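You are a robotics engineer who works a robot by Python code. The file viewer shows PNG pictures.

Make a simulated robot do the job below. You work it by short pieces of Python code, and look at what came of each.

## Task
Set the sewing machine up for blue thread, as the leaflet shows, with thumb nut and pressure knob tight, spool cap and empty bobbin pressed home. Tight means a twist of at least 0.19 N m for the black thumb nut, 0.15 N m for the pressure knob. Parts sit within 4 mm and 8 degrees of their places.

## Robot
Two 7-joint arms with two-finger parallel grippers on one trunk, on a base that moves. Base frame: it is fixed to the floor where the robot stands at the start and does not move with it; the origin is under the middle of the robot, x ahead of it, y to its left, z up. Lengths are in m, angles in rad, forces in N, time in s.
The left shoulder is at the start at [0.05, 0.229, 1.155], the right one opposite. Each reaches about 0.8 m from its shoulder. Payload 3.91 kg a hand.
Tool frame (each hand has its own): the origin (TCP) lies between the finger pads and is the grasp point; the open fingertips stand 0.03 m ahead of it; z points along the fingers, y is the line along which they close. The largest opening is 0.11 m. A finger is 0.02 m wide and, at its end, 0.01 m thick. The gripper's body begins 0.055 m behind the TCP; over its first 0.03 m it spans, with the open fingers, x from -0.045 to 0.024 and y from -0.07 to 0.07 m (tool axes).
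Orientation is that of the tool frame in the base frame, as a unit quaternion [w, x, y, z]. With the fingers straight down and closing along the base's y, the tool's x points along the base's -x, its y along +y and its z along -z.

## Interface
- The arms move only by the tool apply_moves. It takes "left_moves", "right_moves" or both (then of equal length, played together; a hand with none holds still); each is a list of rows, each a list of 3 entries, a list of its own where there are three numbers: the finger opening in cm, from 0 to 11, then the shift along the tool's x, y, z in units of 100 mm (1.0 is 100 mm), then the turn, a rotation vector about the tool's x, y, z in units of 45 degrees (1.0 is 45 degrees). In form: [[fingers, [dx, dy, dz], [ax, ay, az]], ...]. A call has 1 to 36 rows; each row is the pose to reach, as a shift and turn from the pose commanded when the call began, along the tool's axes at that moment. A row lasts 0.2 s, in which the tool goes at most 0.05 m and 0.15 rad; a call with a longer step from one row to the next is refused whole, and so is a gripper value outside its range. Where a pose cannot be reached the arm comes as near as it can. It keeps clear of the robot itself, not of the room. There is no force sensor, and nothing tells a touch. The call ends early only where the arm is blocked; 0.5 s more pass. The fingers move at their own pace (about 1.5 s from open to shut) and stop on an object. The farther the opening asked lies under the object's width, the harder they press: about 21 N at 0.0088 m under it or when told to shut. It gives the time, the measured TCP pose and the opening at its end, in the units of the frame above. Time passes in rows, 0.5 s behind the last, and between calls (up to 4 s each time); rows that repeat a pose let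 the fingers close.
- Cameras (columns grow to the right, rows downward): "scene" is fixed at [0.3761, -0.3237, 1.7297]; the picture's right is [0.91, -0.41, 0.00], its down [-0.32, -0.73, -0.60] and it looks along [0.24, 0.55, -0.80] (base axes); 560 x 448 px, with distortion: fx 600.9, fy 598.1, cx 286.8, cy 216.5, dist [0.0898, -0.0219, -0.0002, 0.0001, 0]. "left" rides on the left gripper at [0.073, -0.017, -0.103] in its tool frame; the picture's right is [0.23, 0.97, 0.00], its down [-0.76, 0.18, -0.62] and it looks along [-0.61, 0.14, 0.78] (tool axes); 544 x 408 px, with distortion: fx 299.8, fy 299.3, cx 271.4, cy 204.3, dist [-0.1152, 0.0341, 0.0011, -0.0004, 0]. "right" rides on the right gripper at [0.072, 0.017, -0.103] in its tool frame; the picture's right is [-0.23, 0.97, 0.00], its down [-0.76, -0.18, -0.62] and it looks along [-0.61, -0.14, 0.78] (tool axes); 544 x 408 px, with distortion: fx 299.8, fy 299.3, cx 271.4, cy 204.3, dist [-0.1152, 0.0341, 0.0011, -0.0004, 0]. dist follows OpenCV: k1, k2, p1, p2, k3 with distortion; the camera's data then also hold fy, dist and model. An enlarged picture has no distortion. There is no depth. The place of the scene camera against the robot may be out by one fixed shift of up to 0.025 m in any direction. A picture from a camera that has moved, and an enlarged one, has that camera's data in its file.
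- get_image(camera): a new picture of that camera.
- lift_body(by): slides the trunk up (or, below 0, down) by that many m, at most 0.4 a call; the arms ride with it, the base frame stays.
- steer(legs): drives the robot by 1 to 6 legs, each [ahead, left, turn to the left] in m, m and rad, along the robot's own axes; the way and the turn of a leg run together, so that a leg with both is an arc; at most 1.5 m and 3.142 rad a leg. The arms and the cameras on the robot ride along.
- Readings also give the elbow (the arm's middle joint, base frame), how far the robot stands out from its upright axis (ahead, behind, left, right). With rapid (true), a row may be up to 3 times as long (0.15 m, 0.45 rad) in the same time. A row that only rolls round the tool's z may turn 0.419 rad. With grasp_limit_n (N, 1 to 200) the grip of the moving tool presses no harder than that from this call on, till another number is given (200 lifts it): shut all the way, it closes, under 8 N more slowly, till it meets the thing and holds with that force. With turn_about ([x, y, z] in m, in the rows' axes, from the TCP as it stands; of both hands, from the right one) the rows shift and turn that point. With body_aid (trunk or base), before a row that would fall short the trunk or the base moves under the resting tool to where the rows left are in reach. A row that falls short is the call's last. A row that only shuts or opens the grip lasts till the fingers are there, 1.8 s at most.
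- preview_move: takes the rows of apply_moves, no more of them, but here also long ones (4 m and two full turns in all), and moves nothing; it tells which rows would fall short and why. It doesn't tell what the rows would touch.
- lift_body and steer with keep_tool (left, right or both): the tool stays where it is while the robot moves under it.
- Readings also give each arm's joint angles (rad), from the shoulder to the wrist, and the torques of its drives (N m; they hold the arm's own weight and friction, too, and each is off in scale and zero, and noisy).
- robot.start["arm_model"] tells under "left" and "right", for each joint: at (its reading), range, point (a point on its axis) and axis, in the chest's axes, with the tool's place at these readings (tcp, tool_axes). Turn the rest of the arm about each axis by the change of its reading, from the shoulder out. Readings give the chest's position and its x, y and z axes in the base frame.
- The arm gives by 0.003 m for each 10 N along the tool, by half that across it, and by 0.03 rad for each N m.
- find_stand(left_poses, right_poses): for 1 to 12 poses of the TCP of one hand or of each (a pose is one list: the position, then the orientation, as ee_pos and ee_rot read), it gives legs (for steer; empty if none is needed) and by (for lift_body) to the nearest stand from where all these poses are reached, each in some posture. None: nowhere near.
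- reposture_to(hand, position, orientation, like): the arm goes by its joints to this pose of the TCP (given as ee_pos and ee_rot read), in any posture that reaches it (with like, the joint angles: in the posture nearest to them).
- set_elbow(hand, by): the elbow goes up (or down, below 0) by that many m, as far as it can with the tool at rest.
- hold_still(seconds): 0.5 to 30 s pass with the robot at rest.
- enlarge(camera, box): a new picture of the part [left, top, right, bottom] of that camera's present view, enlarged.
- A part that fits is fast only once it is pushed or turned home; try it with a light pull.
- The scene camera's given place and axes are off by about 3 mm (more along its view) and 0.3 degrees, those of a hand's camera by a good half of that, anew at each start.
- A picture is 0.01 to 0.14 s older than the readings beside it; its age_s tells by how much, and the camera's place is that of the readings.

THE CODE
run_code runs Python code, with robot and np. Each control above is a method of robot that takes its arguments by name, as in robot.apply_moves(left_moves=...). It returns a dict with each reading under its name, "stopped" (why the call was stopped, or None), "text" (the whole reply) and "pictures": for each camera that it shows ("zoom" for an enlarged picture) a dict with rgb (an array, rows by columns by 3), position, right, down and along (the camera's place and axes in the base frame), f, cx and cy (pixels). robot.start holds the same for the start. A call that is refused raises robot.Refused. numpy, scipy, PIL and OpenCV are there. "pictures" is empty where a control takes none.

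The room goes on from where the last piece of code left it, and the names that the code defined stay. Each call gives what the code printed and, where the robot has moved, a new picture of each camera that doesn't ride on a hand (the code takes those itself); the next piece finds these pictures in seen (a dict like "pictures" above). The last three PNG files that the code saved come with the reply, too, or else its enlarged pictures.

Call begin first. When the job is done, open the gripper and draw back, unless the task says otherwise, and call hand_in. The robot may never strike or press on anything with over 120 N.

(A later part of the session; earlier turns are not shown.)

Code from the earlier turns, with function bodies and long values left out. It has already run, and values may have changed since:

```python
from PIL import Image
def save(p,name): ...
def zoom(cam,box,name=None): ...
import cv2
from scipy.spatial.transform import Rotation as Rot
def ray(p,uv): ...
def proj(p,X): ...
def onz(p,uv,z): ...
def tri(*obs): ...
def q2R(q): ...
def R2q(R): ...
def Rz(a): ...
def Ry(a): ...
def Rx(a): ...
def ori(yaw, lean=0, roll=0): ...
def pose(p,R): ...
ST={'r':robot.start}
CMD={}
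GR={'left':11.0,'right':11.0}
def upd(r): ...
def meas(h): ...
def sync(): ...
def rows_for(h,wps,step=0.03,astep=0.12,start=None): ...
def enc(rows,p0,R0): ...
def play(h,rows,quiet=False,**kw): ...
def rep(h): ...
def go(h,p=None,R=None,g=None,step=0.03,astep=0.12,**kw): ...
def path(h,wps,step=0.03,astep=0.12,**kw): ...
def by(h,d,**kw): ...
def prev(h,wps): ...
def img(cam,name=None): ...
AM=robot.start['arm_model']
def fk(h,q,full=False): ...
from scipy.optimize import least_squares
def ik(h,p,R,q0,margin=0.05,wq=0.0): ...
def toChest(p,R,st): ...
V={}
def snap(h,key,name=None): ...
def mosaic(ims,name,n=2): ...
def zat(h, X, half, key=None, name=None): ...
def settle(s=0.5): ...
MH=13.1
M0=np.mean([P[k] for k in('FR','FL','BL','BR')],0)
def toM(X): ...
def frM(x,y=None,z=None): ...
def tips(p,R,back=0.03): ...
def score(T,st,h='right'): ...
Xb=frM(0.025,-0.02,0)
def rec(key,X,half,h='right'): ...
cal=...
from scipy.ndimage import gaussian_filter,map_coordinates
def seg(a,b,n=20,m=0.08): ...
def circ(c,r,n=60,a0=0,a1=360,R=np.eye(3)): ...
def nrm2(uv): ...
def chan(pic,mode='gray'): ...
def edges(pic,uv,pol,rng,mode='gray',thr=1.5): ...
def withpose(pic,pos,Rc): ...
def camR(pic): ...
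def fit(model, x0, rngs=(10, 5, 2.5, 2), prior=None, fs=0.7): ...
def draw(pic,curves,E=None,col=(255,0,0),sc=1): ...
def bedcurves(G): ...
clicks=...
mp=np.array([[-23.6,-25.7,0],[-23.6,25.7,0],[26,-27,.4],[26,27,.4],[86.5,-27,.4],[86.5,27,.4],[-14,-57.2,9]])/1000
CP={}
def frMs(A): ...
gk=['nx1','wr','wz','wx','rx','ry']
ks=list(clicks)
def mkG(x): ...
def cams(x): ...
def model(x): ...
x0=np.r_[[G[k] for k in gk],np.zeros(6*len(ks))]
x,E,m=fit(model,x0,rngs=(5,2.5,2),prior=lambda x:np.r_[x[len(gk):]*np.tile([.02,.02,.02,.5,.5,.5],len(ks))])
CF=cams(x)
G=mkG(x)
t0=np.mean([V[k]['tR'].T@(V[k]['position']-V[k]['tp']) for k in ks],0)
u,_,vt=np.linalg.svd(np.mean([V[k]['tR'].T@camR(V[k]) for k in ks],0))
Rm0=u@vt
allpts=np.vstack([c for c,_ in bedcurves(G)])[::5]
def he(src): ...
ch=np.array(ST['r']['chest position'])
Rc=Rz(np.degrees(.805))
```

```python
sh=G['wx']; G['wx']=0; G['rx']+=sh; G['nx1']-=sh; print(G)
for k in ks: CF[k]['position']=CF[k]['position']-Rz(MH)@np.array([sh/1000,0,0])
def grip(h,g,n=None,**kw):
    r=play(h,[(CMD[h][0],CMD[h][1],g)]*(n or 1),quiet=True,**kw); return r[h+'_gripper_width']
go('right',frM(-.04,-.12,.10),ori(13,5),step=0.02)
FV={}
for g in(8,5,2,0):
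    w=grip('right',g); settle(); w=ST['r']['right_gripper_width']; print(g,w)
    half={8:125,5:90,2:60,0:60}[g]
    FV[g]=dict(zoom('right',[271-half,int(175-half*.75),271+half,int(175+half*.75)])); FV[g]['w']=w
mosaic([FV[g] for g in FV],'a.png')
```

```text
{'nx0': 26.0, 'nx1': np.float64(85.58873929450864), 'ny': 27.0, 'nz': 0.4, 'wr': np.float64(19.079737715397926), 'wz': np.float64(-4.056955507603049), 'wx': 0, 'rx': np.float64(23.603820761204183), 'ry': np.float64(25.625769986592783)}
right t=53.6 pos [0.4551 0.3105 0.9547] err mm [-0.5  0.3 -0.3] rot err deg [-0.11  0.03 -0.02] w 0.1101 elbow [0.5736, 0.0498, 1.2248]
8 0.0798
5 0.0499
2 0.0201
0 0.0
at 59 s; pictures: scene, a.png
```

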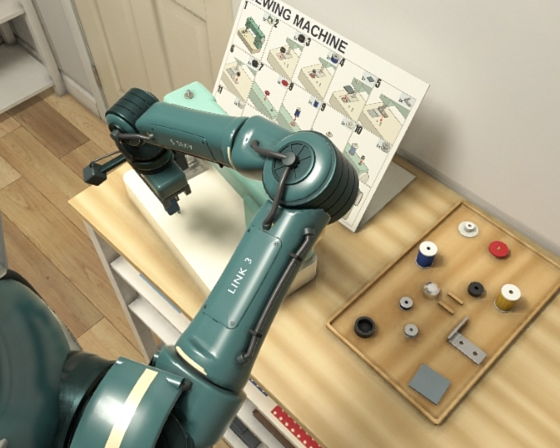

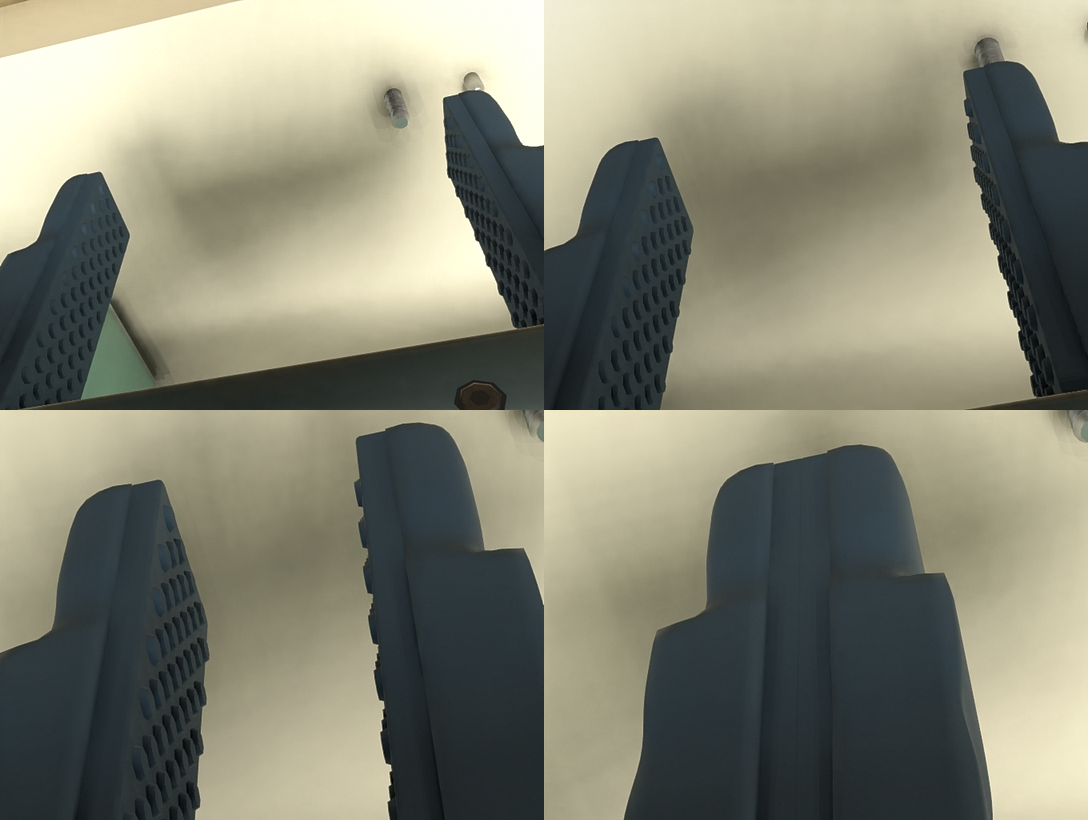

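```python
obs=[(8,1,-1,(101,171)),(8,-1,-1,(130,236)),(8,1,1,(444,97)),(8,-1,1,(447,175)),(5,1,-1,(113,137)),(5,-1,-1,(150,231)),(5,1,1,(419,70)),(2,1,-1,(162,69)),(2,-1,-1,(209,232)),(2,1,1,(356,26))]
def res(x):
    r=[]
    for g,sx,sy,uv in obs:
        cam=withpose(FV[g],t0+x[:3]/1000,Rot.from_rotvec(np.radians(x[5:8])).as_matrix()@Rm0)
        r.append(proj(cam,np.array([sx*x[3]/1000,sy*(FV[g]['w']/2+x[4]/1000),0.03]))-uv)
    return np.r_[np.ravel(r),x[5:8]/0.15,x[4]/0.3]
s=least_squares(res,[0,0,0,10,0,0,0,0]); print(s.x,s.fun.round(1))
xf=s.x
```

```text
[ 1.7855 -0.9131  0.4011 10.4236  0.7296 -0.0421  0.0315 -0.059 ] [-1.3 -0.3  1.3  3.7 -0.7  0.4  1.6  2.8 -0.2 -0.7  1.3  5.5  0.2  1.  -1.3 -0.5  0.5 -7.4 -0.3  1.  -0.3  0.2 -0.4  2.4]
at 59 s; pictures: none, as the robot has not moved
```

```python
MT={'right':(t0+np.array([1.2,-1.3,0.0])/1000,Rm0.copy())}
def ccam(z,h='right'):
    p,R=z['cmd']; t,Rm=MT[h]; return withpose(z,p+R@t,R@Rm)
wps=[([0.46,0.27,1.12],ori(20,8),11),([0.60,0.08,1.12],ori(15,8)),([0.72,0.0,1.0],ori(13,5))]
prev('right',wps)
path('right',wps,step=0.025); settle(); print(ST['r']['right_joint angles'])
snap('right','t0','a.png'); zat('right',[0.80,0.02,0.8],130,'t0z','b.png');
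```

```text
every row is in reach
right t=64.9 pos [0.7198 0.0005 1.0006] err mm [-0.2  0.5  0.6] rot err deg [-0.09 -0.2   0.11] w 0.1097 elbow [0.5976, -0.2749, 1.116]
[2.236, 1.443, -1.951, 1.89, -1.484, 1.765, -2.131]
at 65 s; pictures: scene, a.png, b.png
```

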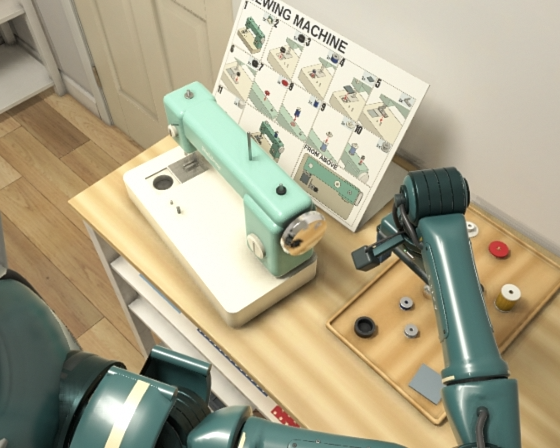

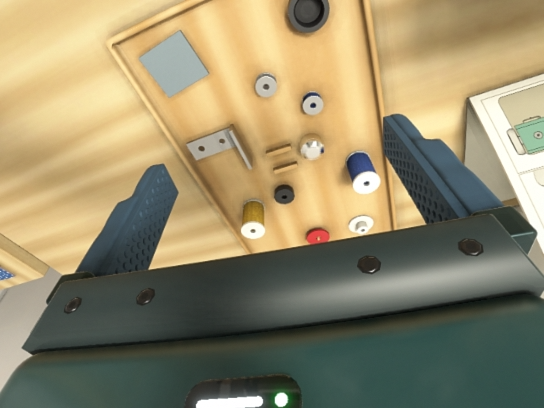

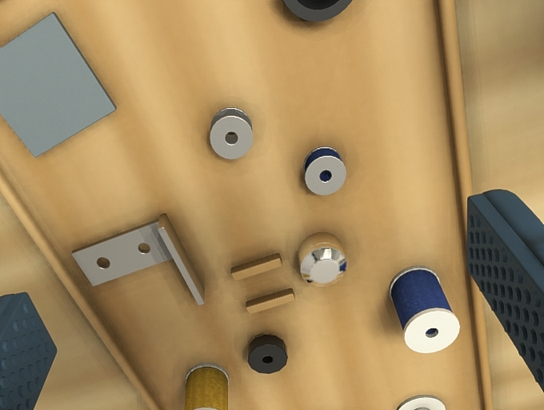

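```python
Xt=np.array([0.725,0.025,0.81])
def lookpose(X,yaw,lean,dist=0.09):
    R=ori(yaw,lean); return np.array(X)-R[:,2]*dist+R[:,0]*0.012,R
tv={'t1':(13,0,.11),'t2':(13,22,.11),'t3':(65,3,.11),'t4':(-40,3,.11),'t5':(-85,3,.12),'t6':(13,10,.17)}
for k,(yw,ln,d) in tv.items():
    p,R=lookpose(Xt,yw,ln,d); go('right',p,R,step=0.02,quiet=True); settle(); rep('right'); rec(k,Xt,125 if d<.15 else 95)
mosaic([V[k] for k in tv],'a.png')
```

```text
right t=67.4 pos [0.7122 0.0241 0.9208] err mm [-1.1  1.8  0.8] rot err deg [ 0.01 -0.11  0.21] w 0.1097 elbow [0.6059, -0.2531, 1.1151]
right t=69.2 pos [0.675  0.0148 0.9085] err mm [1.  1.6 1. ] rot err deg [-0.44  0.14  0.01] w 0.1097 elbow [0.5787, -0.2987, 1.0892]
right t=71.9 pos [0.7168 0.0101 0.9205] err mm [-0.7  1.2  1.3] rot err deg [ 0.19 -0.25 -1.5 ] w 0.1097 elbow [0.5962, -0.2769, 1.1031]
right t=75.9 pos [0.7107 0.0388 0.9196] err mm [-0.7  2.4  0.4] rot err deg [ 0.17 -0.61 -1.25] w 0.1097 elbow [0.6131, -0.2413, 1.1233]
right t=78.3 pos [0.7248 0.0445 0.9307] err mm [1.4 1.3 1.5] rot err deg [ 0.11 -0.55 -1.34] w 0.1097 elbow [0.6189, -0.229, 1.1324]
right t=82.2 pos [0.6831 0.0173 0.9756] err mm [-1.6  1.6  0.3] rot err deg [ 0.44 -0.56 -1.45] w 0.1097 elbow [0.591, -0.2805, 1.1079]
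at 82 s; pictures: scene, a.png
```

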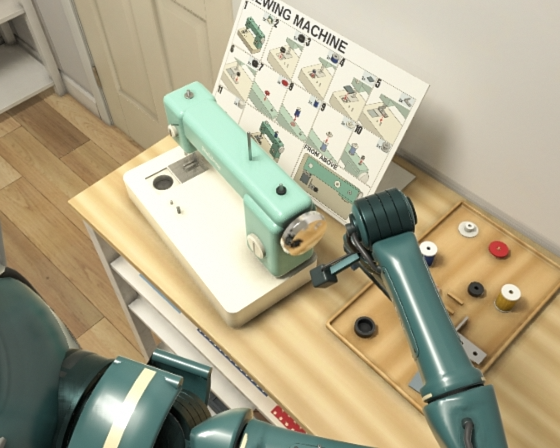

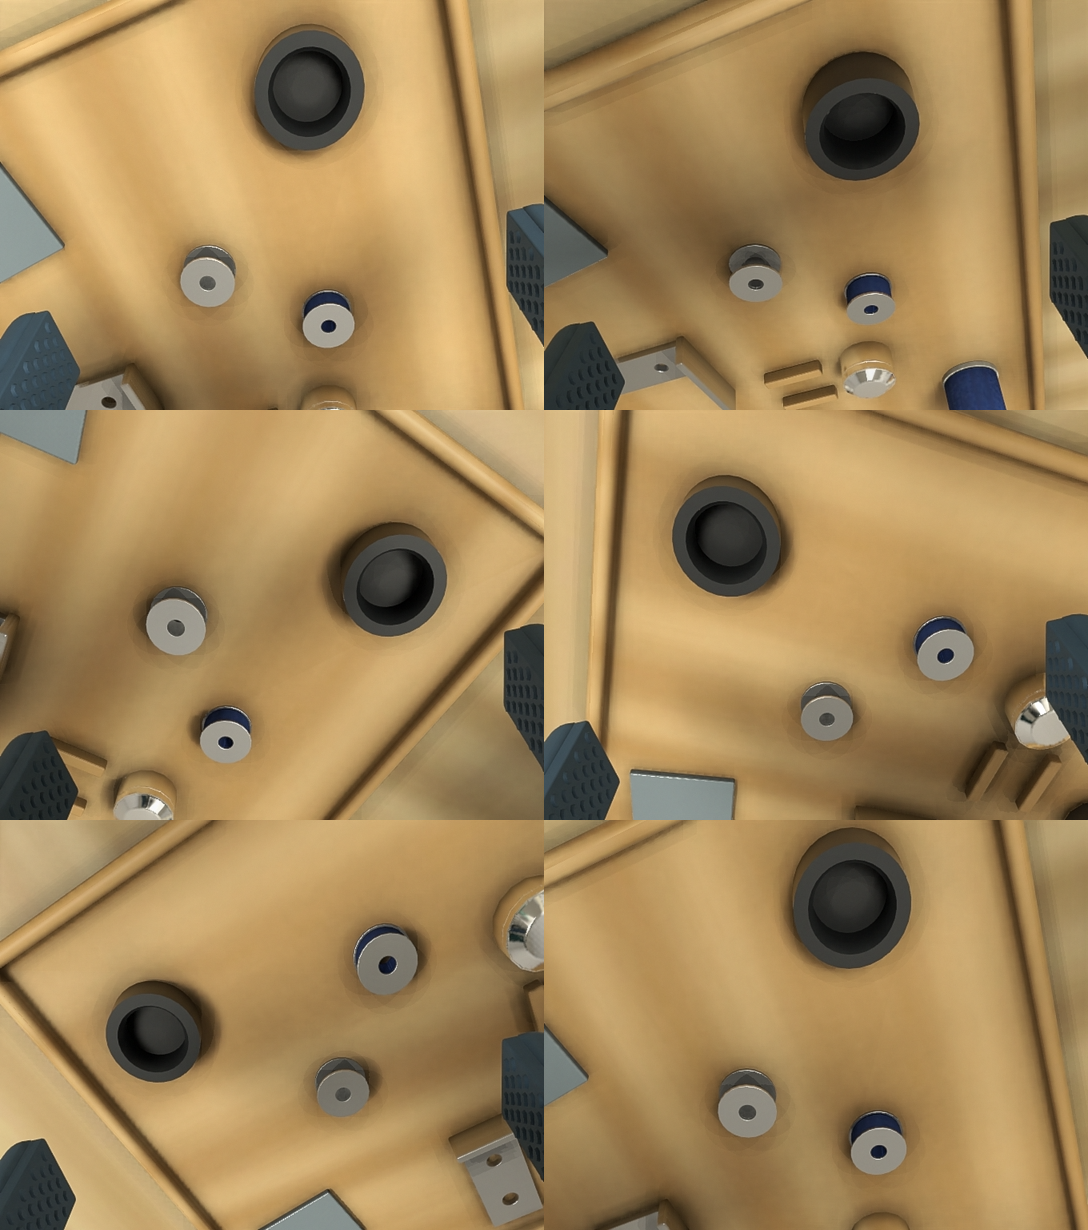

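```python
print(V['t3']['q'])
def rigid_from(pairs):
    Rs=Rot.from_matrix([m[1]@c[1].T for c,m in pairs]).mean().as_matrix()
    t=np.mean([m[0]-Rs@c[0] for c,m in pairs],0); return Rs,t
kk=['t3','t4','t5','t6']
Rs,ts=rigid_from([(V[k]['cmd'],(V[k]['tp'],V[k]['tR'])) for k in kk])
for k in kk: V[k]['cmd']=(Rs@V[k]['cmd'][0]+ts,Rs@V[k]['cmd'][1])
CMD['right']=(Rs@CMD['right'][0]+ts,Rs@CMD['right'][1]); rep('right')
STD=('clock','left_','right_','trunk','robot x','stands','chest','left joints','right joints')
LOG={'left':[],'right':[]}
def play(h,rows,quiet=False,**kw):
    r=None
    while rows:
        ch=[]; p0,R0=CMD[h]
        for w in rows[:36]:
            if np.linalg.norm(Rot.from_matrix(R0.T@w[1]).as_rotvec())>2.9: break
            ch.append(w)
        rows=rows[len(ch):]
        r=upd(robot.apply_moves(**{h+'_moves':enc(ch,p0,R0)},**kw))
        CMD[h]=(ch[-1][0].copy(),ch[-1][1].copy()); GR[h]=ch[-1][2]
        extra=[l for l in r['text'].split('\n') if l and not l.startswith(STD)]
        if extra: print('NOTE',extra)
        q=np.array(r[h+'_joint angles']); rg=np.array(AM[h]['range']); m=np.minimum(q-rg[:,0],rg[:,1]-q)
        if m.min()<0.06: print('near joint limit',m.argmin()+1,q)
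        LOG[h].append((CMD[h],meas(h)))
        if r['stopped']:
            print('STOPPED',r['stopped']); rep(h); CMD[h]=meas(h); LOG[h].clear(); raise RuntimeError('stopped')
    if not quiet: rep(h)
    return r
cl={'t1':[(309,90),(207,283),(329,326)],'t2':[(317,129),(211,284),(326,309)],'t3':[(394,176),(176,218),(226,332)],'t4':[(182,131),(283,309),(402,245)],'t5':[(154,217),(343,274),(387,145)],'t6':[(308,85),(203,292),(335,331)]}
PT={}
for i,n in enumerate(['case','ebob','bbob']):
    X,e=tri(*[(ccam(V[k]),c[i]) for k,c in cl.items()]); PT[n]=X; print(n,X,(e*1000).round(1))
```

```text
[ 2.037  1.473 -1.997  1.915 -1.527  1.534 -3.012]
right t=82.2 pos [0.6831 0.0173 0.9756] err mm [-0.6 -0.5 -0.3] rot err deg [ 0.21 -0.07 -0.06] w 0.1097 elbow [0.591, -0.2805, 1.1079]
case [0.6825 0.0342 0.8164] [1.5 1.1 1.9 0.4 1.7 0.8]
ebob [ 0.7486 -0.0017  0.8161] [1.6 1.6 2.  0.1 2.  1.1]
bbob [0.7677 0.0451 0.816 ] [1.5 1.6 1.8 0.2 2.  1.1]
at 82 s; pictures: none, as the robot has not moved
```

```python
tk=list(cl)
for k in tk: chan(V[k])
# stage 1: points only
pix={k:[] for k in tk}
RAD={'case':(0.0182,0.0125),'ebob':(0.0105,0.0031),'bbob':(0.0105,0.0031)}
for k in tk:
    cam=ccam(V[k])
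    for i,n in enumerate(['case','ebob','bbob']):
        c0=onz(cam,cl[k][i],0.816)
        def model(x): return [(cam,circ([x[0]/1000+c0[0],x[1]/1000+c0[1],.816],x[2]/1000,40),0),(cam,circ([x[0]/1000+c0[0],x[1]/1000+c0[1],.816],x[3]/1000,30),0)]
        x,E,m=fit(model,[0,0,RAD[n][0]*1000,RAD[n][1]*1000],rngs=(3,2,1.5))
        pix[k].append(proj(cam,np.array([x[0]/1000+c0[0],x[1]/1000+c0[1],.816]))); print(k,n,x.round(2),round(m,2),end=' | ')
    print()
def res(x):
    t=t0+x[:3]/1000; Rm=Rot.from_rotvec(np.radians(x[3:6])).as_matrix()@Rm0; r=[]
    for j,k in enumerate(tk):
        p,R=V[k]['cmd']; cam=withpose(V[k],p+R@t,R@Rm)
        for i,n in enumerate(['case','ebob','bbob']):
            X=PT[n]+x[6+3*i:9+3*i]/1000
            r.append((proj(cam,X)-pix[k][i])*np.linalg.norm(X-cam['position'])/cam['f']*1000/np.sqrt(3))
    Rw=Rot.from_rotvec(np.radians(x[18:21])).as_matrix()
    for k in ks:
        p,R=V[k]['cmd']; cam=withpose(V[k],p+R@t,R@Rm); W=M0+x[15:18]/1000+(frMs(allpts)-M0)@Rw.T
        r.append(((proj(cam,W)-proj(CF[k],frMs(allpts)))*np.linalg.norm(M0-cam['position'])/cam['f']*1000/np.sqrt(len(allpts))).ravel())
    return np.r_[np.concatenate(r)/0.35,x[:3]/2,x[3:6]/0.17,x[18:20]/0.2]
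s=least_squares(res,np.zeros(21)); x=s.x; print(x[:6],x[6:15],x[15:]); print((s.fun[:36]*.35*np.sqrt(3)).round(2).reshape(6,6))
print(np.sqrt(np.diag(np.linalg.inv(s.jac.T@s.jac)))[:6]); xb=x.copy()
```

```text
t1 case [ 0.92  0.01 18.54 12.76] 0.07 | t1 ebob [-0.21  0.09 10.26  2.92] 0.03 | t1 bbob [-0.08 -0.35 10.23  2.86] 0.02 | 
t2 case [ 1.36  0.35 17.02 12.75] 0.02 | t2 ebob [-0.03  0.18 10.22  2.87] 0.02 | t2 bbob [ 0.11  0.24 10.46  2.78] 0.06 | 
t3 case [ 0.23  0.65 17.09 12.81] 0.03 | t3 ebob [-0.03 -0.25 10.31  2.98] 0.01 | t3 bbob [ 0.18 -0.18 10.31  2.85] 0.03 | 
t4 case [ 0.51 -0.84 17.13 12.86] 0.03 | t4 ebob [-0.28  0.02 10.36  2.91] 0.13 | t4 bbob [-0.2  -0.27 10.26  2.89] 0.02 | 
t5 case [-0.7  -0.93 17.05 12.78] 0.06 | t5 ebob [-0.2   0.11 10.31  2.9 ] 0.03 | t5 bbob [-0.05  0.19 10.18  2.93] 0.03 | 
t6 case [-0.09 -0.55 18.16 12.05] 0.64 | t6 ebob [-0.1   0.01 10.34  2.94] 0.04 | t6 bbob [ 0.1  -0.25 10.3   2.9 ] 0.01 | 
[ 2.1179  0.7894  0.2249  0.0932 -0.0829  0.1306] [-0.0733  0.9801 -0.0032  0.3081  0.856  -1.7874  0.5778  1.0551 -1.6045] [ 1.4131  0.4356  2.1036  0.0146 -0.0369 -0.6683]
[[ 1.17  0.    1.34  0.36  1.45  0.36]
 [ 0.04  0.64  0.42  1.05  0.48  0.85]
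 [-0.13 -0.91 -0.1  -0.78 -0.12 -0.83]
 [-0.64 -0.63 -0.35 -0.54 -0.49 -0.52]
 [ 0.39 -0.05  0.59  0.26  0.69  0.29]
 [-0.55  0.43 -0.92 -0.75 -0.98 -0.54]]
[0.6876 0.5834 1.145  0.1251 0.1215 0.1615]
at 82 s; pictures: none, as the robot has not moved
```

```python
MT['right']=(t0+np.array([1.8,-0.8,0.3])/1000,Rm0.copy())
# free per-view shift (camera translation), shared geometry
def facing(cam,c): 
    d=cam['position']-c; return np.degrees(np.arctan2(d[1],d[0]))
vk=['t1','t2','t3','t4','t5']
base={k:ccam(V[k]) for k in vk}
sh0={k:np.mean([PT[n]+np.array([0,.001,-.0015 if n!='case' else 0])-onz(base[k],pix[k][i],0.8164 if n=='case' else .8145) for i,n in enumerate(['case','ebob','bbob']) if not(k=='t1' and i==0)],0) for k in vk}
def un(x):
    C={n:PT[n]+x[3*i:3*i+3]/1000 for i,n in enumerate(['case','ebob','bbob'])}
    cs={k:withpose(base[k],base[k]['position']+x[16+6*j:19+6*j]/1000,Rot.from_rotvec(np.radians(x[19+6*j:22+6*j])).as_matrix()@camR(base[k])) for j,k in enumerate(vk)}
    return C,cs,x[9:16]/1000
def model(x):
    C,cs,(ro,ri,rb,rh,hc,hb,ro2)=un(x); out=[]
    for k,cam in cs.items():
        a=facing(cam,C['case'])
        out+=[(cam,circ(C['case'],ro,30,a+100,a+260),0),(cam,circ(C['case'],ri,40),0)]
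        for n in('ebob','bbob'):
            out+=[(cam,circ(C[n],rb,30),0),(cam,circ(C[n],rh,14),0)]
            a=facing(cam,C[n])
            if k in('t2','t4'): out+=[(cam,circ(C[n]-[0,0,hb],rb,12,a-55,a+55),0)]
        if k in('t2','t5'):
            a=facing(cam,C['case']); out+=[(cam,circ(C['case']-[0,0,hc],ro2,20,a-70,a+70),0)]
    return out
x0=np.r_[0,1,0,0,1,-1.5,0,1,-1.5,17.1,12.8,10.3,2.9,16,11.7,17.1,np.concatenate([np.r_[sh0[k]*1000,0,0,0] for k in vk])]
x,E,m=fit(model,x0,rngs=(5,3,2),prior=lambda x:np.r_[x[16:]*np.tile([.3,.3,.3,2,2,2],len(vk)),(x[15]-x[9])*3])
C,cs,g=un(x); print(C,g*1000,m); print(x[16:].reshape(-1,6))
mosaic([draw(cs[k],[c[1] for c in model(x) if c[0]['position'] is not None and np.allclose(c[0]['position'],cs[k]['position'])]) for k in('t2','t4','t5','t1')],'a.png')
PT.update(C)
```

```text
{'case': array([0.682 , 0.0346, 0.8154]), 'ebob': array([ 0.7488, -0.0015,  0.8124]), 'bbob': array([0.7683, 0.0457, 0.8124])} [17.0361 12.7874 10.3919  2.928  12.8546  9.5686 17.0554] 0.02800498212389987
[[-0.2221  1.0229  0.1078  0.1468  0.1534  0.0895]
 [-0.0624  0.6421  0.7666 -0.1195  0.2555  0.102 ]
 [-0.5179 -0.6933 -0.7348 -0.0167  0.3943 -0.1662]
 [ 0.0477 -0.0767 -0.7889  0.1539  0.1552  0.0791]
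 [ 0.8177 -0.8364  0.6172  0.2315 -0.1376 -0.0239]]
at 82 s; pictures: a.png
```

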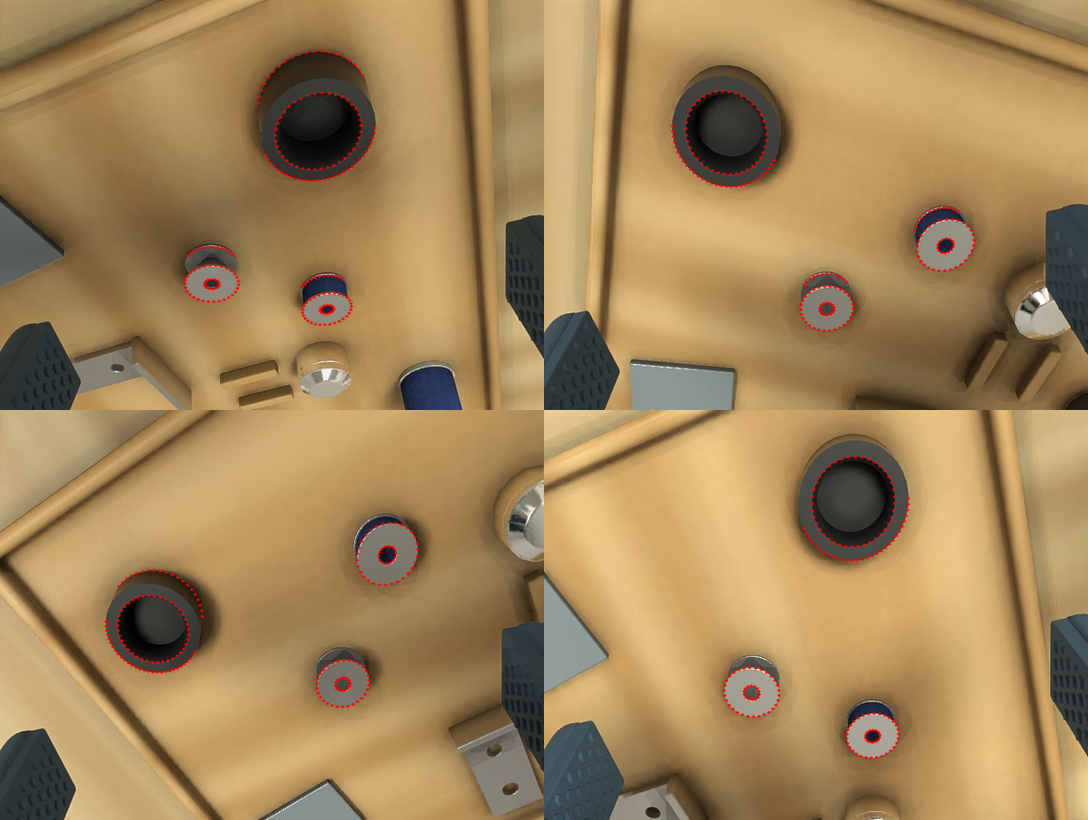

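```python
def rings(cam,c,spec,R=np.eye(3)):
    a=np.degrees(np.arctan2(*(R.T@(cam['position']-c))[[1,0]])); out=[]
    for s in spec:
        r,dz,arcs=s[:3]
        for a0,a1 in arcs:
            out.append((cam,circ(c+R@np.array([0,0,dz/1000]),r/1000,max(6,int((a1-a0)/9)),a+a0,a+a1,R),0)+tuple(s[3:]))
    return out
FULL=[(0,360)]
SPEC={'case':[(17.04,0,[(100,260)]),(12.79,0,FULL)],'bob':[(10.39,0,FULL),(2.93,0,FULL)]}
def locate(cam,X0,spec,zs=1.0,rngs=(14,7,3,2),name=None,R=np.eye(3),coarse=0):
    X0=np.array(X0,float)
    x,E,m=fit(lambda x:rings(cam,X0+x/1000,spec,R),[0,0,0],rngs=rngs,prior=lambda x:np.array([x[2]/zs*1.0]))
    X=X0+x/1000; im=draw(cam,[c[1] for c in rings(cam,X,spec,R)])
    if name: Image.fromarray(im).save(name)
    print('located',X,'shift mm',x.round(2),'res px %.2f'%m); return X,im
RB=ori(13,13)
def tcp_for(tip,R,dx=0.0): 
    # TCP such that the tool point (dx,0,0.03) lies at tip
    return np.array(tip,float)-R@np.array([dx,0,0.03])
g=tcp_for(PT['case']-[0,0,.0055],RB,0.003)
go('right',g+[0,0,0.035],RB,g=5.2,step=0.015); settle()
z=ccam(zat('right',PT['case'],75)); Xc,_=locate(z,PT['case'],SPEC['case'],name='a.png')
```

```text
right t=84.1 pos [0.6776 0.0342 0.8756] err mm [-0.7  0.4  0.8] rot err deg [ 0.05 -0.17 -0.05] w 0.0519 elbow [0.5982, -0.273, 1.1003]
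located [0.6856 0.0339 0.8154] shift mm [ 3.54 -0.7  -0.  ] res px 0.13
at 85 s; pictures: scene, a.png
```

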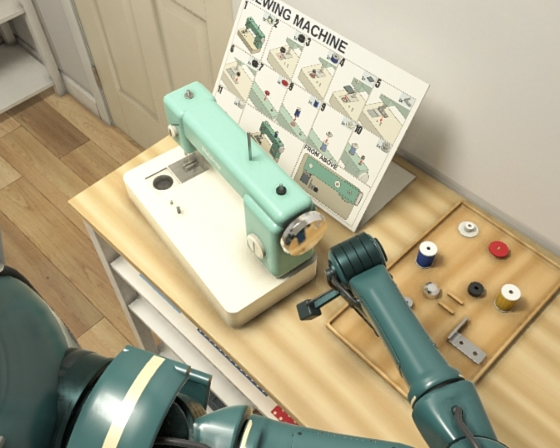

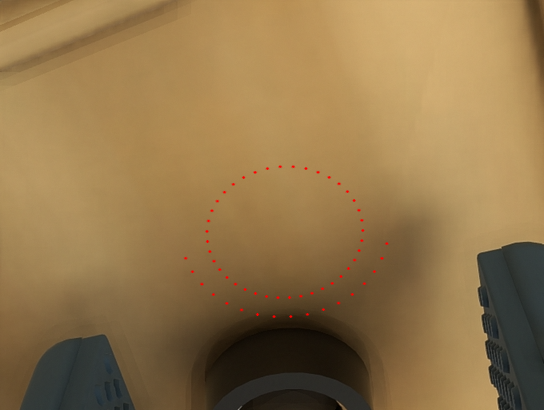

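```python
p=snap('right','tmp'); c=ccam(p)
Image.fromarray(draw(c,[circ(PT['case'],.017)],sc=2)).save('a.png')
print({k:v for k,v in z.items() if k not in('rgb','_gray')}); print({k:v for k,v in p.items() if k not in('rgb','_gray')}); print(PT)
```

```text
{'position': array([0.5821, 0.0285, 0.9581]), 'right': array([-0.004 ,  0.9987,  0.0511]), 'down': array([ 0.627 , -0.0373,  0.7781]), 'along': array([ 0.779 ,  0.0352, -0.6261]), 'f': 1036.2, 'cx': 298.5, 'cy': 517.9, 'age_s': 0.039, 'cmd': (array([0.6783, 0.0338, 0.8748]), array([[-0.9494, -0.225 ,  0.2192],
       [-0.2192,  0.9744,  0.0506],
       [-0.225 ,  0.    , -0.9744]])), 'tp': array([0.6777, 0.0341, 0.8759]), 'tR': array([[-0.9489, -0.2241,  0.2222],
       [-0.2182,  0.9746,  0.0512],
       [-0.228 ,  0.0001, -0.9737]])}
{'position': array([0.5809, 0.031 , 0.9604]), 'right': array([-0.0014,  0.9986,  0.052 ]), 'down': array([ 0.6241, -0.0397,  0.7803]), 'along': array([ 0.7814,  0.0335, -0.6232]), 'f': 299.8, 'cx': 271.4, 'cy': 204.3, 'fy': 299.3, 'dist': array([-0.1152,  0.0341,  0.0011, -0.0004,  0.    ]), 'model': 'radial', 'age_s': 0.039, 'tp': array([0.6777, 0.0341, 0.8759]), 'tR': array([[-0.9489, -0.2241,  0.2222],
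       [-0.2182,  0.9746,  0.0512],
       [-0.228 ,  0.0001, -0.9737]]), 'cmd': (array([0.6783, 0.0338, 0.8748]), array([[-0.9494, -0.225 ,  0.2192],
       [-0.2192,  0.9744,  0.0506],
       [-0.225 ,  0.    , -0.9744]]))}
{'case': array([0.682 , 0.0346, 0.8154]), 'ebob': array([ 0.7488, -0.0015,  0.8124]), 'bbob': array([0.7683, 0.0457, 0.8124])}
at 85 s; pictures: a.png
```

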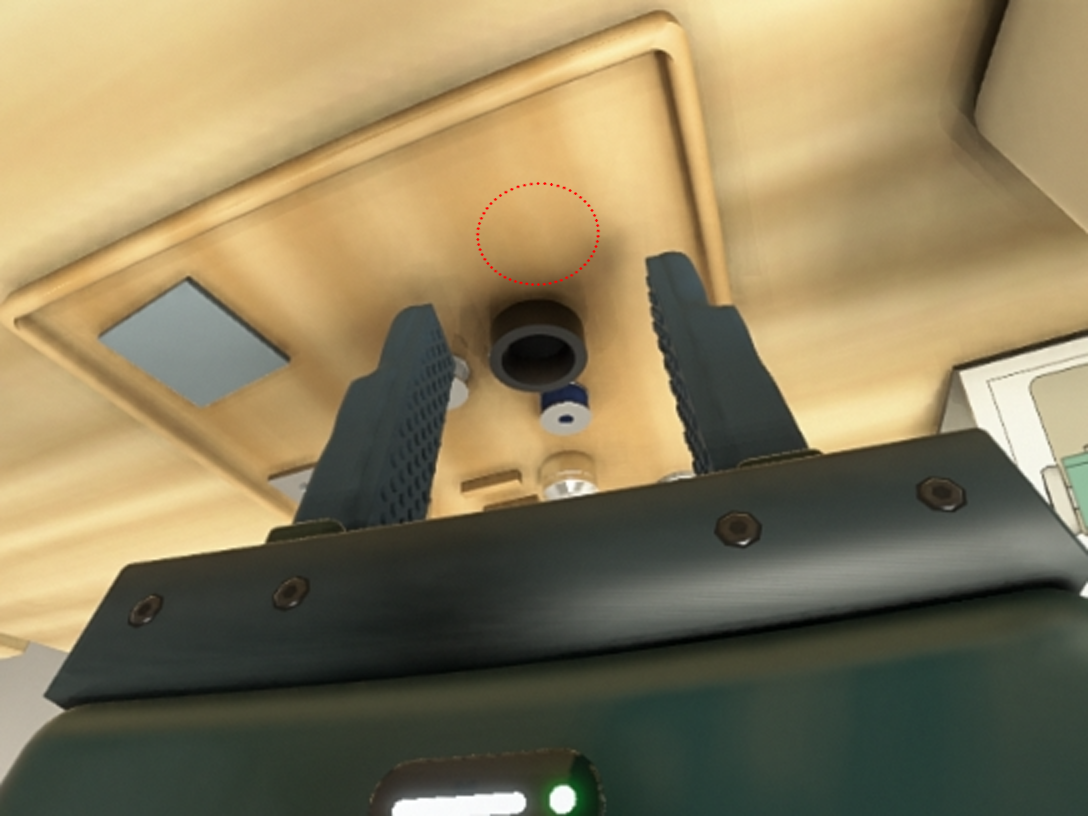

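```python
X0=onz(c,(269,178),.8154); print(X0)
go('right',tcp_for(X0-[0,0,.0055],RB,0.003)+[-0.01,0,0.05],RB,step=0.015); settle()
z=ccam(zat('right',X0+[0.015,-0.01,0],85)); Xc,i1=locate(z,X0,SPEC['case'])
Xb1,i2=locate(z,PT['bbob'],SPEC['bob'],rngs=(6,3,2));Xb2,i3=locate(z,PT['ebob'],SPEC['bob'],rngs=(6,3,2))
mosaic([i1,i2,i3,img('right')],'a.png')
```

```text
[0.7307 0.0348 0.8154]
right t=85.5 pos [0.7163 0.032  0.8902] err mm [-0.7 -1.9  0.4] rot err deg [ 0.03 -0.06 -0.05] w 0.0519 elbow [0.6005, -0.2679, 1.1023]
located [0.733  0.0357 0.8166] shift mm [2.31 0.97 1.16] res px 0.03
located [0.7709 0.0467 0.8127] shift mm [2.64 1.04 0.36] res px 0.42
located [ 0.7512 -0.0015  0.8119] shift mm [ 2.43  0.06 -0.45] res px 0.72
at 86 s; pictures: scene, a.png
```

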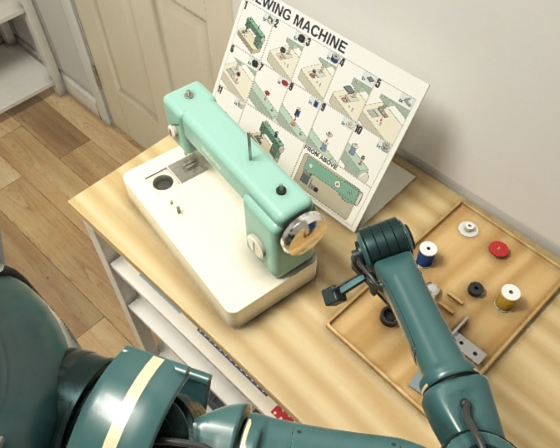

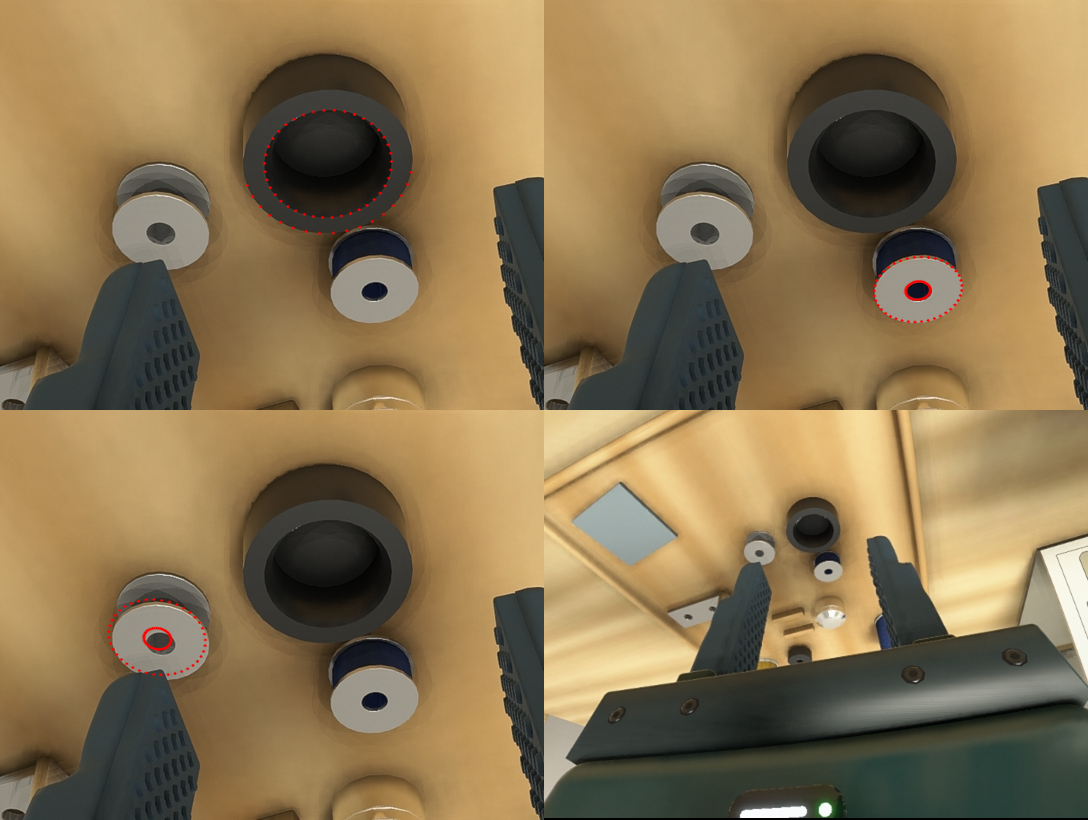

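```python
PT['case']=Xc.copy(); Rg=ori(-23,13)
go('right',tcp_for(Xc-[0,0,.0055],Rg,0.002)+[0,0,0.022],Rg,g=4.5,step=0.012); settle()
z=ccam(zat('right',Xc,75)); Xc,i1=locate(z,Xc,SPEC['case'],name='a.png')
```

```text
right t=87.6 pos [0.7274 0.0386 0.8627] err mm [-1.2  1.  -0. ] rot err deg [-0.13  0.01 -0.36] w 0.0452 elbow [0.6202, -0.2352, 1.1058]
located [0.7318 0.0352 0.816 ] shift mm [-1.25 -0.54 -0.53] res px 0.02
at 88 s; pictures: scene, a.png
```

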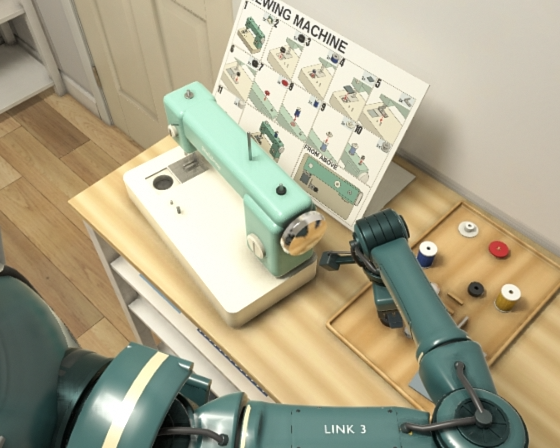

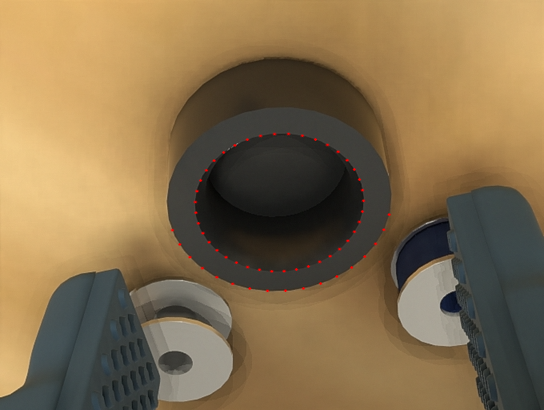

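```python
go('right',tcp_for(Xc-[0,0,.0055],Rg,0.002),Rg,step=0.006)
z0=ccam(zat('right',Xc,75)); _,i0=locate(z0,Xc,SPEC['case'],rngs=(8,4,2))
print(grip('right',0))
by('right',[0,0,0.03],step=0.008); settle()
def intool(h,X): p,R=CMD[h]; return R.T@(X-p)
def fromtool(h,x): p,R=CMD[h]; return p+R@x
z=ccam(zat('right',Xc+[0,0,.03],60)); Xh,i1=locate(z,Xc+[0,0,.03],SPEC['case'],zs=3,rngs=(8,4,2)); held=intool('right',Xh); print(held*1000)
mosaic([i0,i1],'a.png')
```

```text
right t=89.4 pos [0.7275 0.0363 0.8396] err mm [ 0.1 -0.8 -0.6] rot err deg [-0.04 -0.01 -0.12] w 0.0452 elbow [0.6189, -0.23, 1.1023]
located [0.7315 0.0353 0.817 ] shift mm [-0.33  0.09  0.98] res px 0.01
0.032
right t=91.3 pos [0.7271 0.0365 0.8699] err mm [-0.3 -0.6 -0.3] rot err deg [-0.04 -0.01 -0.12] w 0.032 elbow [0.6178, -0.234, 1.1122]
located [0.7312 0.0352 0.8473] shift mm [-0.64  0.01  1.26] res px 0.02
[ 1.0587 -0.24   23.2823]
at 92 s; pictures: scene, a.png
```

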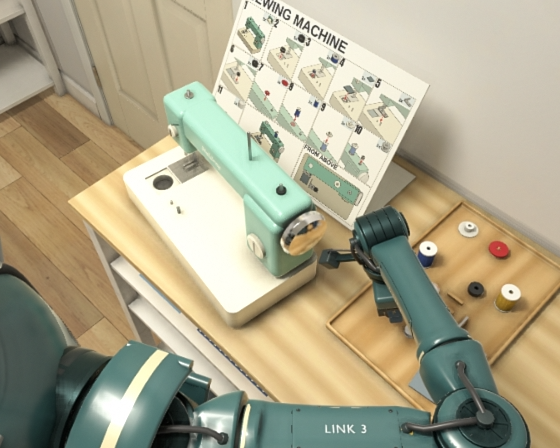

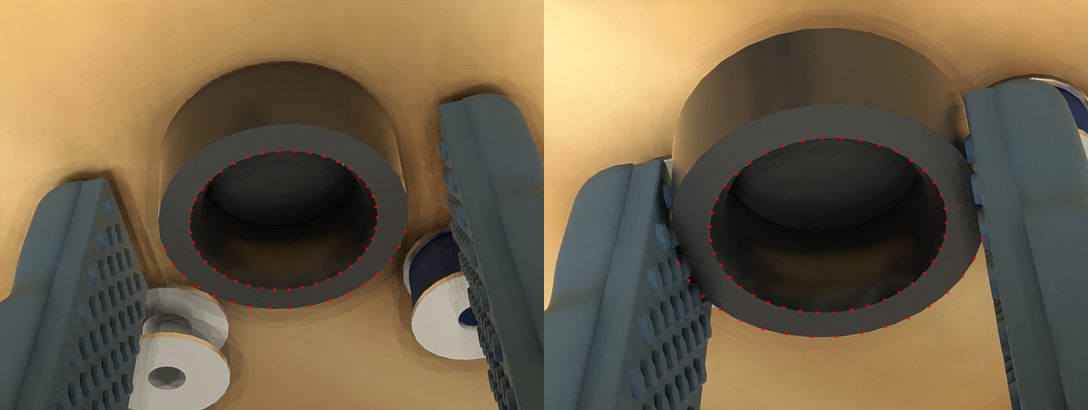

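```python
def locM(cam,use=(0,1,4,5,6,7),rngs=(14,7,3,2),name=None,extra=None,setM=True):
    global M0,MH
    bc=[c for i,(c,_) in enumerate(bedcurves(G)) if i in use]+(extra or [])
    def model(x): return [(cam,M0+x[:3]/1000+c@Rz(MH+x[3]).T,0) for c in bc]
    x,E,m=fit(model,[0,0,0,0],rngs=rngs,prior=lambda x:np.array([x[2]*.3,x[3]*.5]))
    im=draw(cam,[c[1] for c in model(x)])
    if name: Image.fromarray(im).save(name)
    if setM: M0=M0+x[:3]/1000; MH+=x[3]
    print('machine shift mm,deg',x.round(2),'->',M0,round(MH,2),'res %.2f'%m); return im
def put(xt,X,R): return np.array(X,float)-R@xt
M0=M0+np.array([1.4,0.4,2.1])/1000+Rz(MH)@np.array([sh/1000,0,0]); MH-=0.4; print(M0,MH)
RB=ori(MH,13)
wps=[([0.70,0.02,1.0],ori(0,13)),([0.62,0.06,1.13],ori(13,13)),([0.47,0.27,1.13],ori(20,13)),(put(held,frM(-.04,-.02,.18),RB),RB),(put(held,frM(-.005,0,.065),RB),RB)]
prev('right',wps); path('right',wps,step=0.025); settle()
z=ccam(zat('right',frM(0.015,0,0),95)); locM(z,use=(4,5,6,7),name='a.png');
```

```text
[0.4654 0.4357 0.8571] 12.7
every row is in reach
right t=99.6 pos [0.4562 0.4354 0.9446] err mm [-0.2  1.4 -0.4] rot err deg [-0.08  0.17  0.  ] w 0.032 elbow [0.5149, 0.1453, 1.1715]
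machine shift mm,deg [ 3.55 -1.43 -1.3  -0.01] -> [0.469  0.4343 0.8558] 12.69 res 0.05
at 100 s; pictures: scene, a.png
```

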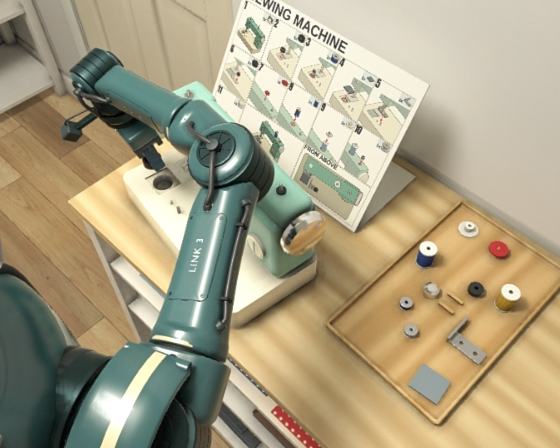

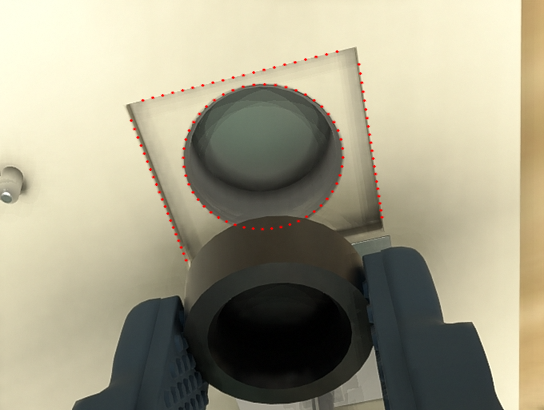

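```python
RB=ori(MH,13)
path('right',[(put(held,frM(0,0,.05),RB),RB),(put(held,frM(0,0,.024),RB),RB)],step=0.007); settle(); rep('right')
z=ccam(zat('right',frM(0.0,0,0.005),80))
i0=locM(z,use=(5,6,7),extra=[circ([0,0,G['wz']/1000],G['wr']/1000,24,110,250)],rngs=(6,3,2))
Xh,i1=locate(z,fromtool('right',held),SPEC['case'],zs=3,rngs=(4,2)); print(intool('right',Xh)*1000,toM(Xh)*1000)
mosaic([i0,i1],'a.png')
```

```text
right t=102.5 pos [0.4638 0.4327 0.9023] err mm [-1.  -0.9 -0.4] rot err deg [-0.19  0.16  0.  ] w 0.032 elbow [0.5221, 0.1486, 1.152]
right t=103.0 pos [0.464  0.4327 0.9024] err mm [-0.8 -0.9 -0.3] rot err deg [-0.19  0.16  0.  ] w 0.032 elbow [0.5221, 0.1486, 1.152]
machine shift mm,deg [ 2.34  0.09 -4.47 -4.81] -> [0.4713 0.4344 0.8513] 7.88 res 0.98
located [0.469  0.4343 0.8798] shift mm [ 0.08 -0.01 -0.02] res px 0.06
[ 0.9875 -0.2671 23.3213] [-2.2475  0.2129 28.4463]
at 103 s; pictures: scene, a.png
```

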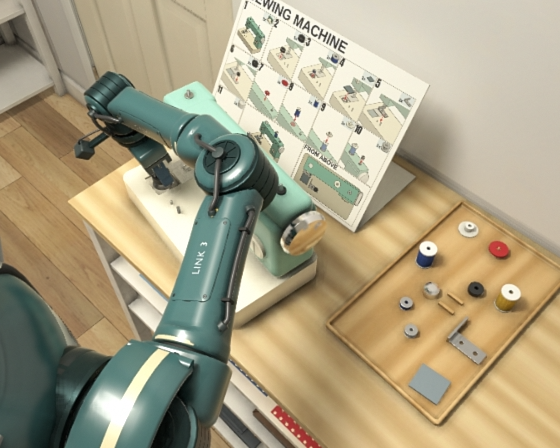

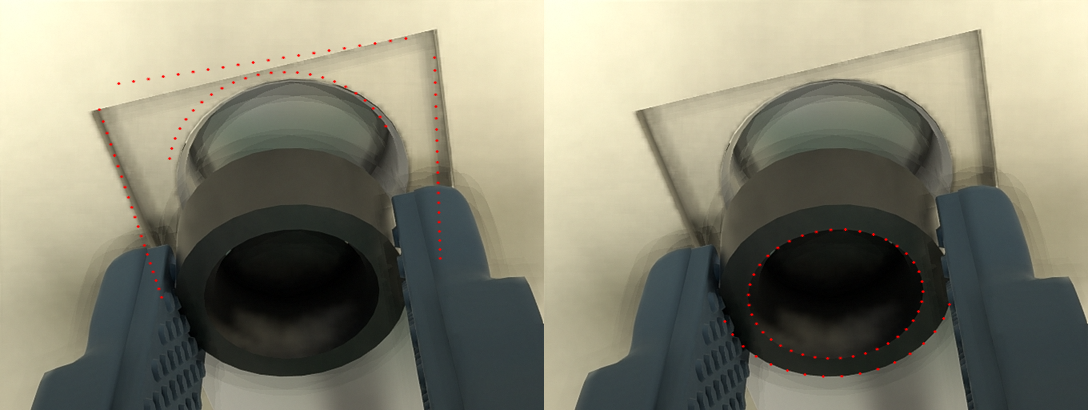

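```python
M0=M0-np.array([2.34,0.09,-4.47])/1000; MH+=4.81
rx,ry=G['rx']/1000,G['ry']/1000
def frontcurves(xmax=0.005,arc=65):
    return [(seg([-rx,-ry,0],[-rx,ry,0],24),1),(seg([xmax,-ry,0],[-rx,-ry,0],12),1),(seg([-rx,ry,0],[xmax,ry,0],12),1),(circ([0,0,G['wz']/1000],G['wr']/1000,24,180-arc,180+arc),-1)]
def locM2(cam,bc,rngs=(20,10,4,2),name=None,setM=True,zs=1.0,ys=0.3):
    global M0,MH
    def model(x): return [(cam,M0+x[:3]/1000+c[0]@Rz(MH+x[3]).T)+tuple(c[1:]) for c in bc]
    x,E,m=fit(model,[0,0,0,0],rngs=rngs,prior=lambda x:np.array([x[2]/zs*.7,x[3]/ys*.7]))
    im=draw(cam,[c[1] for c in model(x)])
    if name: Image.fromarray(im).save(name)
    ok=m<0.35
    if setM and ok: M0=M0+x[:3]/1000; MH+=x[3]
    print('machine shift mm,deg',x.round(2),'->',M0,round(MH,2),'res %.2f'%m,'' if ok else 'REJECTED'); return im
i0=draw(z,[frMs(c[0]) for c in frontcurves()])
for c,pol in frontcurves():
    uv=proj(z,frMs(c)); n=nrm2(uv); g_=chan(z); print(pol,[round(float(map_coordinates(g_,(uv+n*s).T[::-1],order=1).mean())) for s in(-14,-7,0,7,14)])
Image.fromarray(i0).save('a.png')
```

```text
1 [173, 196, 205, 207, 210]
1 [89, 149, 184, 187, 188]
1 [171, 152, 128, 113, 196]
-1 [188, 181, 162, 134, 108]
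at 103 s; pictures: a.png
```

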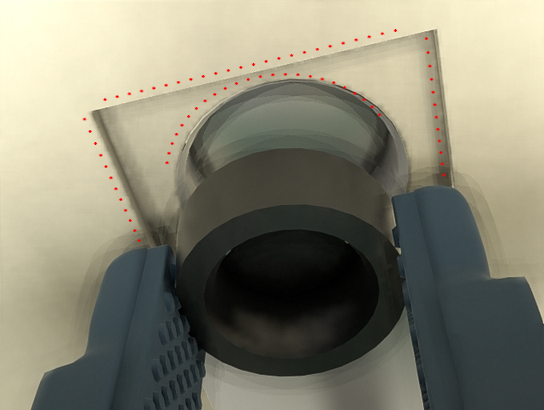

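```python
i0=locM2(z,frontcurves())
go('right',put(held,frM(0,0,.017),RB),RB,step=0.004); settle(); rep('right')
z=ccam(zat('right',frM(0.0,0,0.005),80)); i1=locM2(z,frontcurves(0.0,55),rngs=(12,6,3,2)); print(toM(fromtool('right',held))*1000)
mosaic([i0,i1],'a.png')
```

```text
machine shift mm,deg [0.35 1.66 0.87 0.04] -> [0.4693 0.436  0.8567] 12.73 res 0.08 
right t=103.7 pos [0.4649 0.4355 0.897 ] err mm [-0.2  0.2  0.4] rot err deg [-0.19  0.16  0.  ] w 0.032 elbow [0.5242, 0.1496, 1.1447]
right t=104.2 pos [0.4647 0.4354 0.8971] err mm [-0.4  0.1  0.5] rot err deg [-0.19  0.16  0.  ] w 0.032 elbow [0.5242, 0.1496, 1.1447]
machine shift mm,deg [-0.63 -0.19 -0.23  0.01] -> [0.4687 0.4358 0.8564] 12.74 res 0.10 
[ 0.6531  0.0422 17.2333]
at 104 s; pictures: scene, a.png
```

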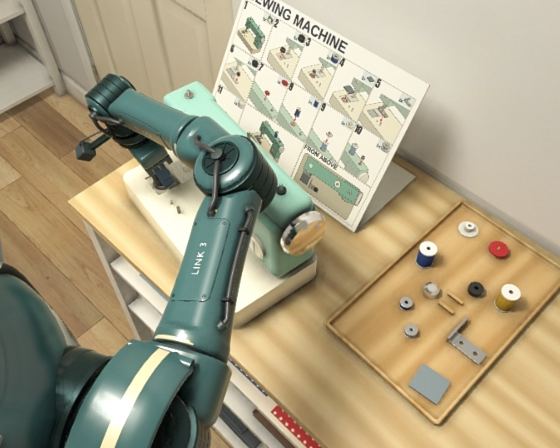

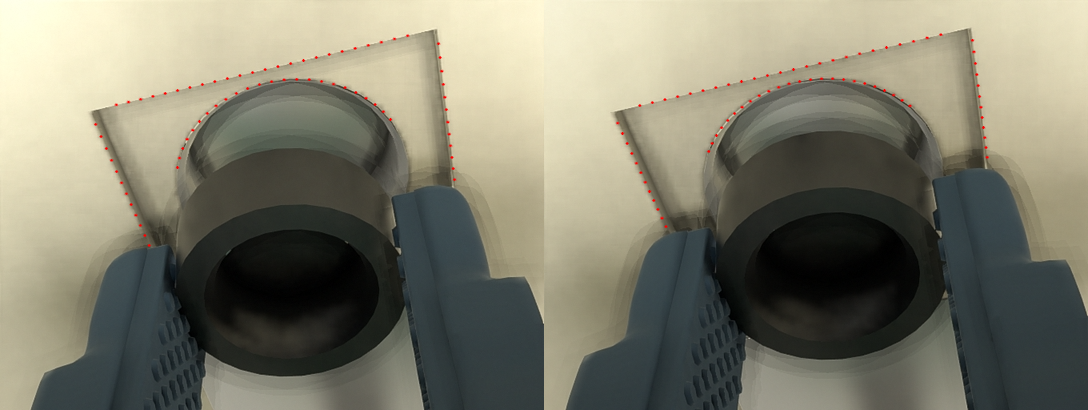

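```python
go('right',put(held,frM(0,0,.009),RB),RB,step=0.003); settle(); rep('right')
z=ccam(zat('right',frM(0.0,0,0.003),70)); i1=locM2(z,frontcurves(-0.008,50),rngs=(12,6,3,2))
Xh,i2=locate(z,fromtool('right',held),SPEC['case'],zs=3,rngs=(4,2)); print(intool('right',Xh)*1000,toM(Xh)*1000, ST['r']['right_joint torques'])
mosaic([i1,i2],'a.png')
```

```text
right t=105.1 pos [0.4646 0.4353 0.89  ] err mm [0.1 0.2 1.6] rot err deg [-0.19  0.16  0.  ] w 0.032 elbow [0.5214, 0.1495, 1.1422]
right t=105.6 pos [0.4645 0.4353 0.89  ] err mm [-0.   0.2  1.6] rot err deg [0.02 0.3  0.03] w 0.032 elbow [0.5214, 0.1495, 1.1422]
machine shift mm,deg [ 0.24 -0.38 -0.68  0.08] -> [0.4689 0.4354 0.8558] 12.82 res 0.24 
located [0.4687 0.4358 0.8655] shift mm [0.05 0.01 0.02] res px 0.19
[ 1.0045 -0.2432 23.2754] [-0.1018  0.4252  9.6995] [11.63, -0.88, 4.96, -1.89, -0.08, -0.28, -0.03]
at 106 s; pictures: scene, a.png
```

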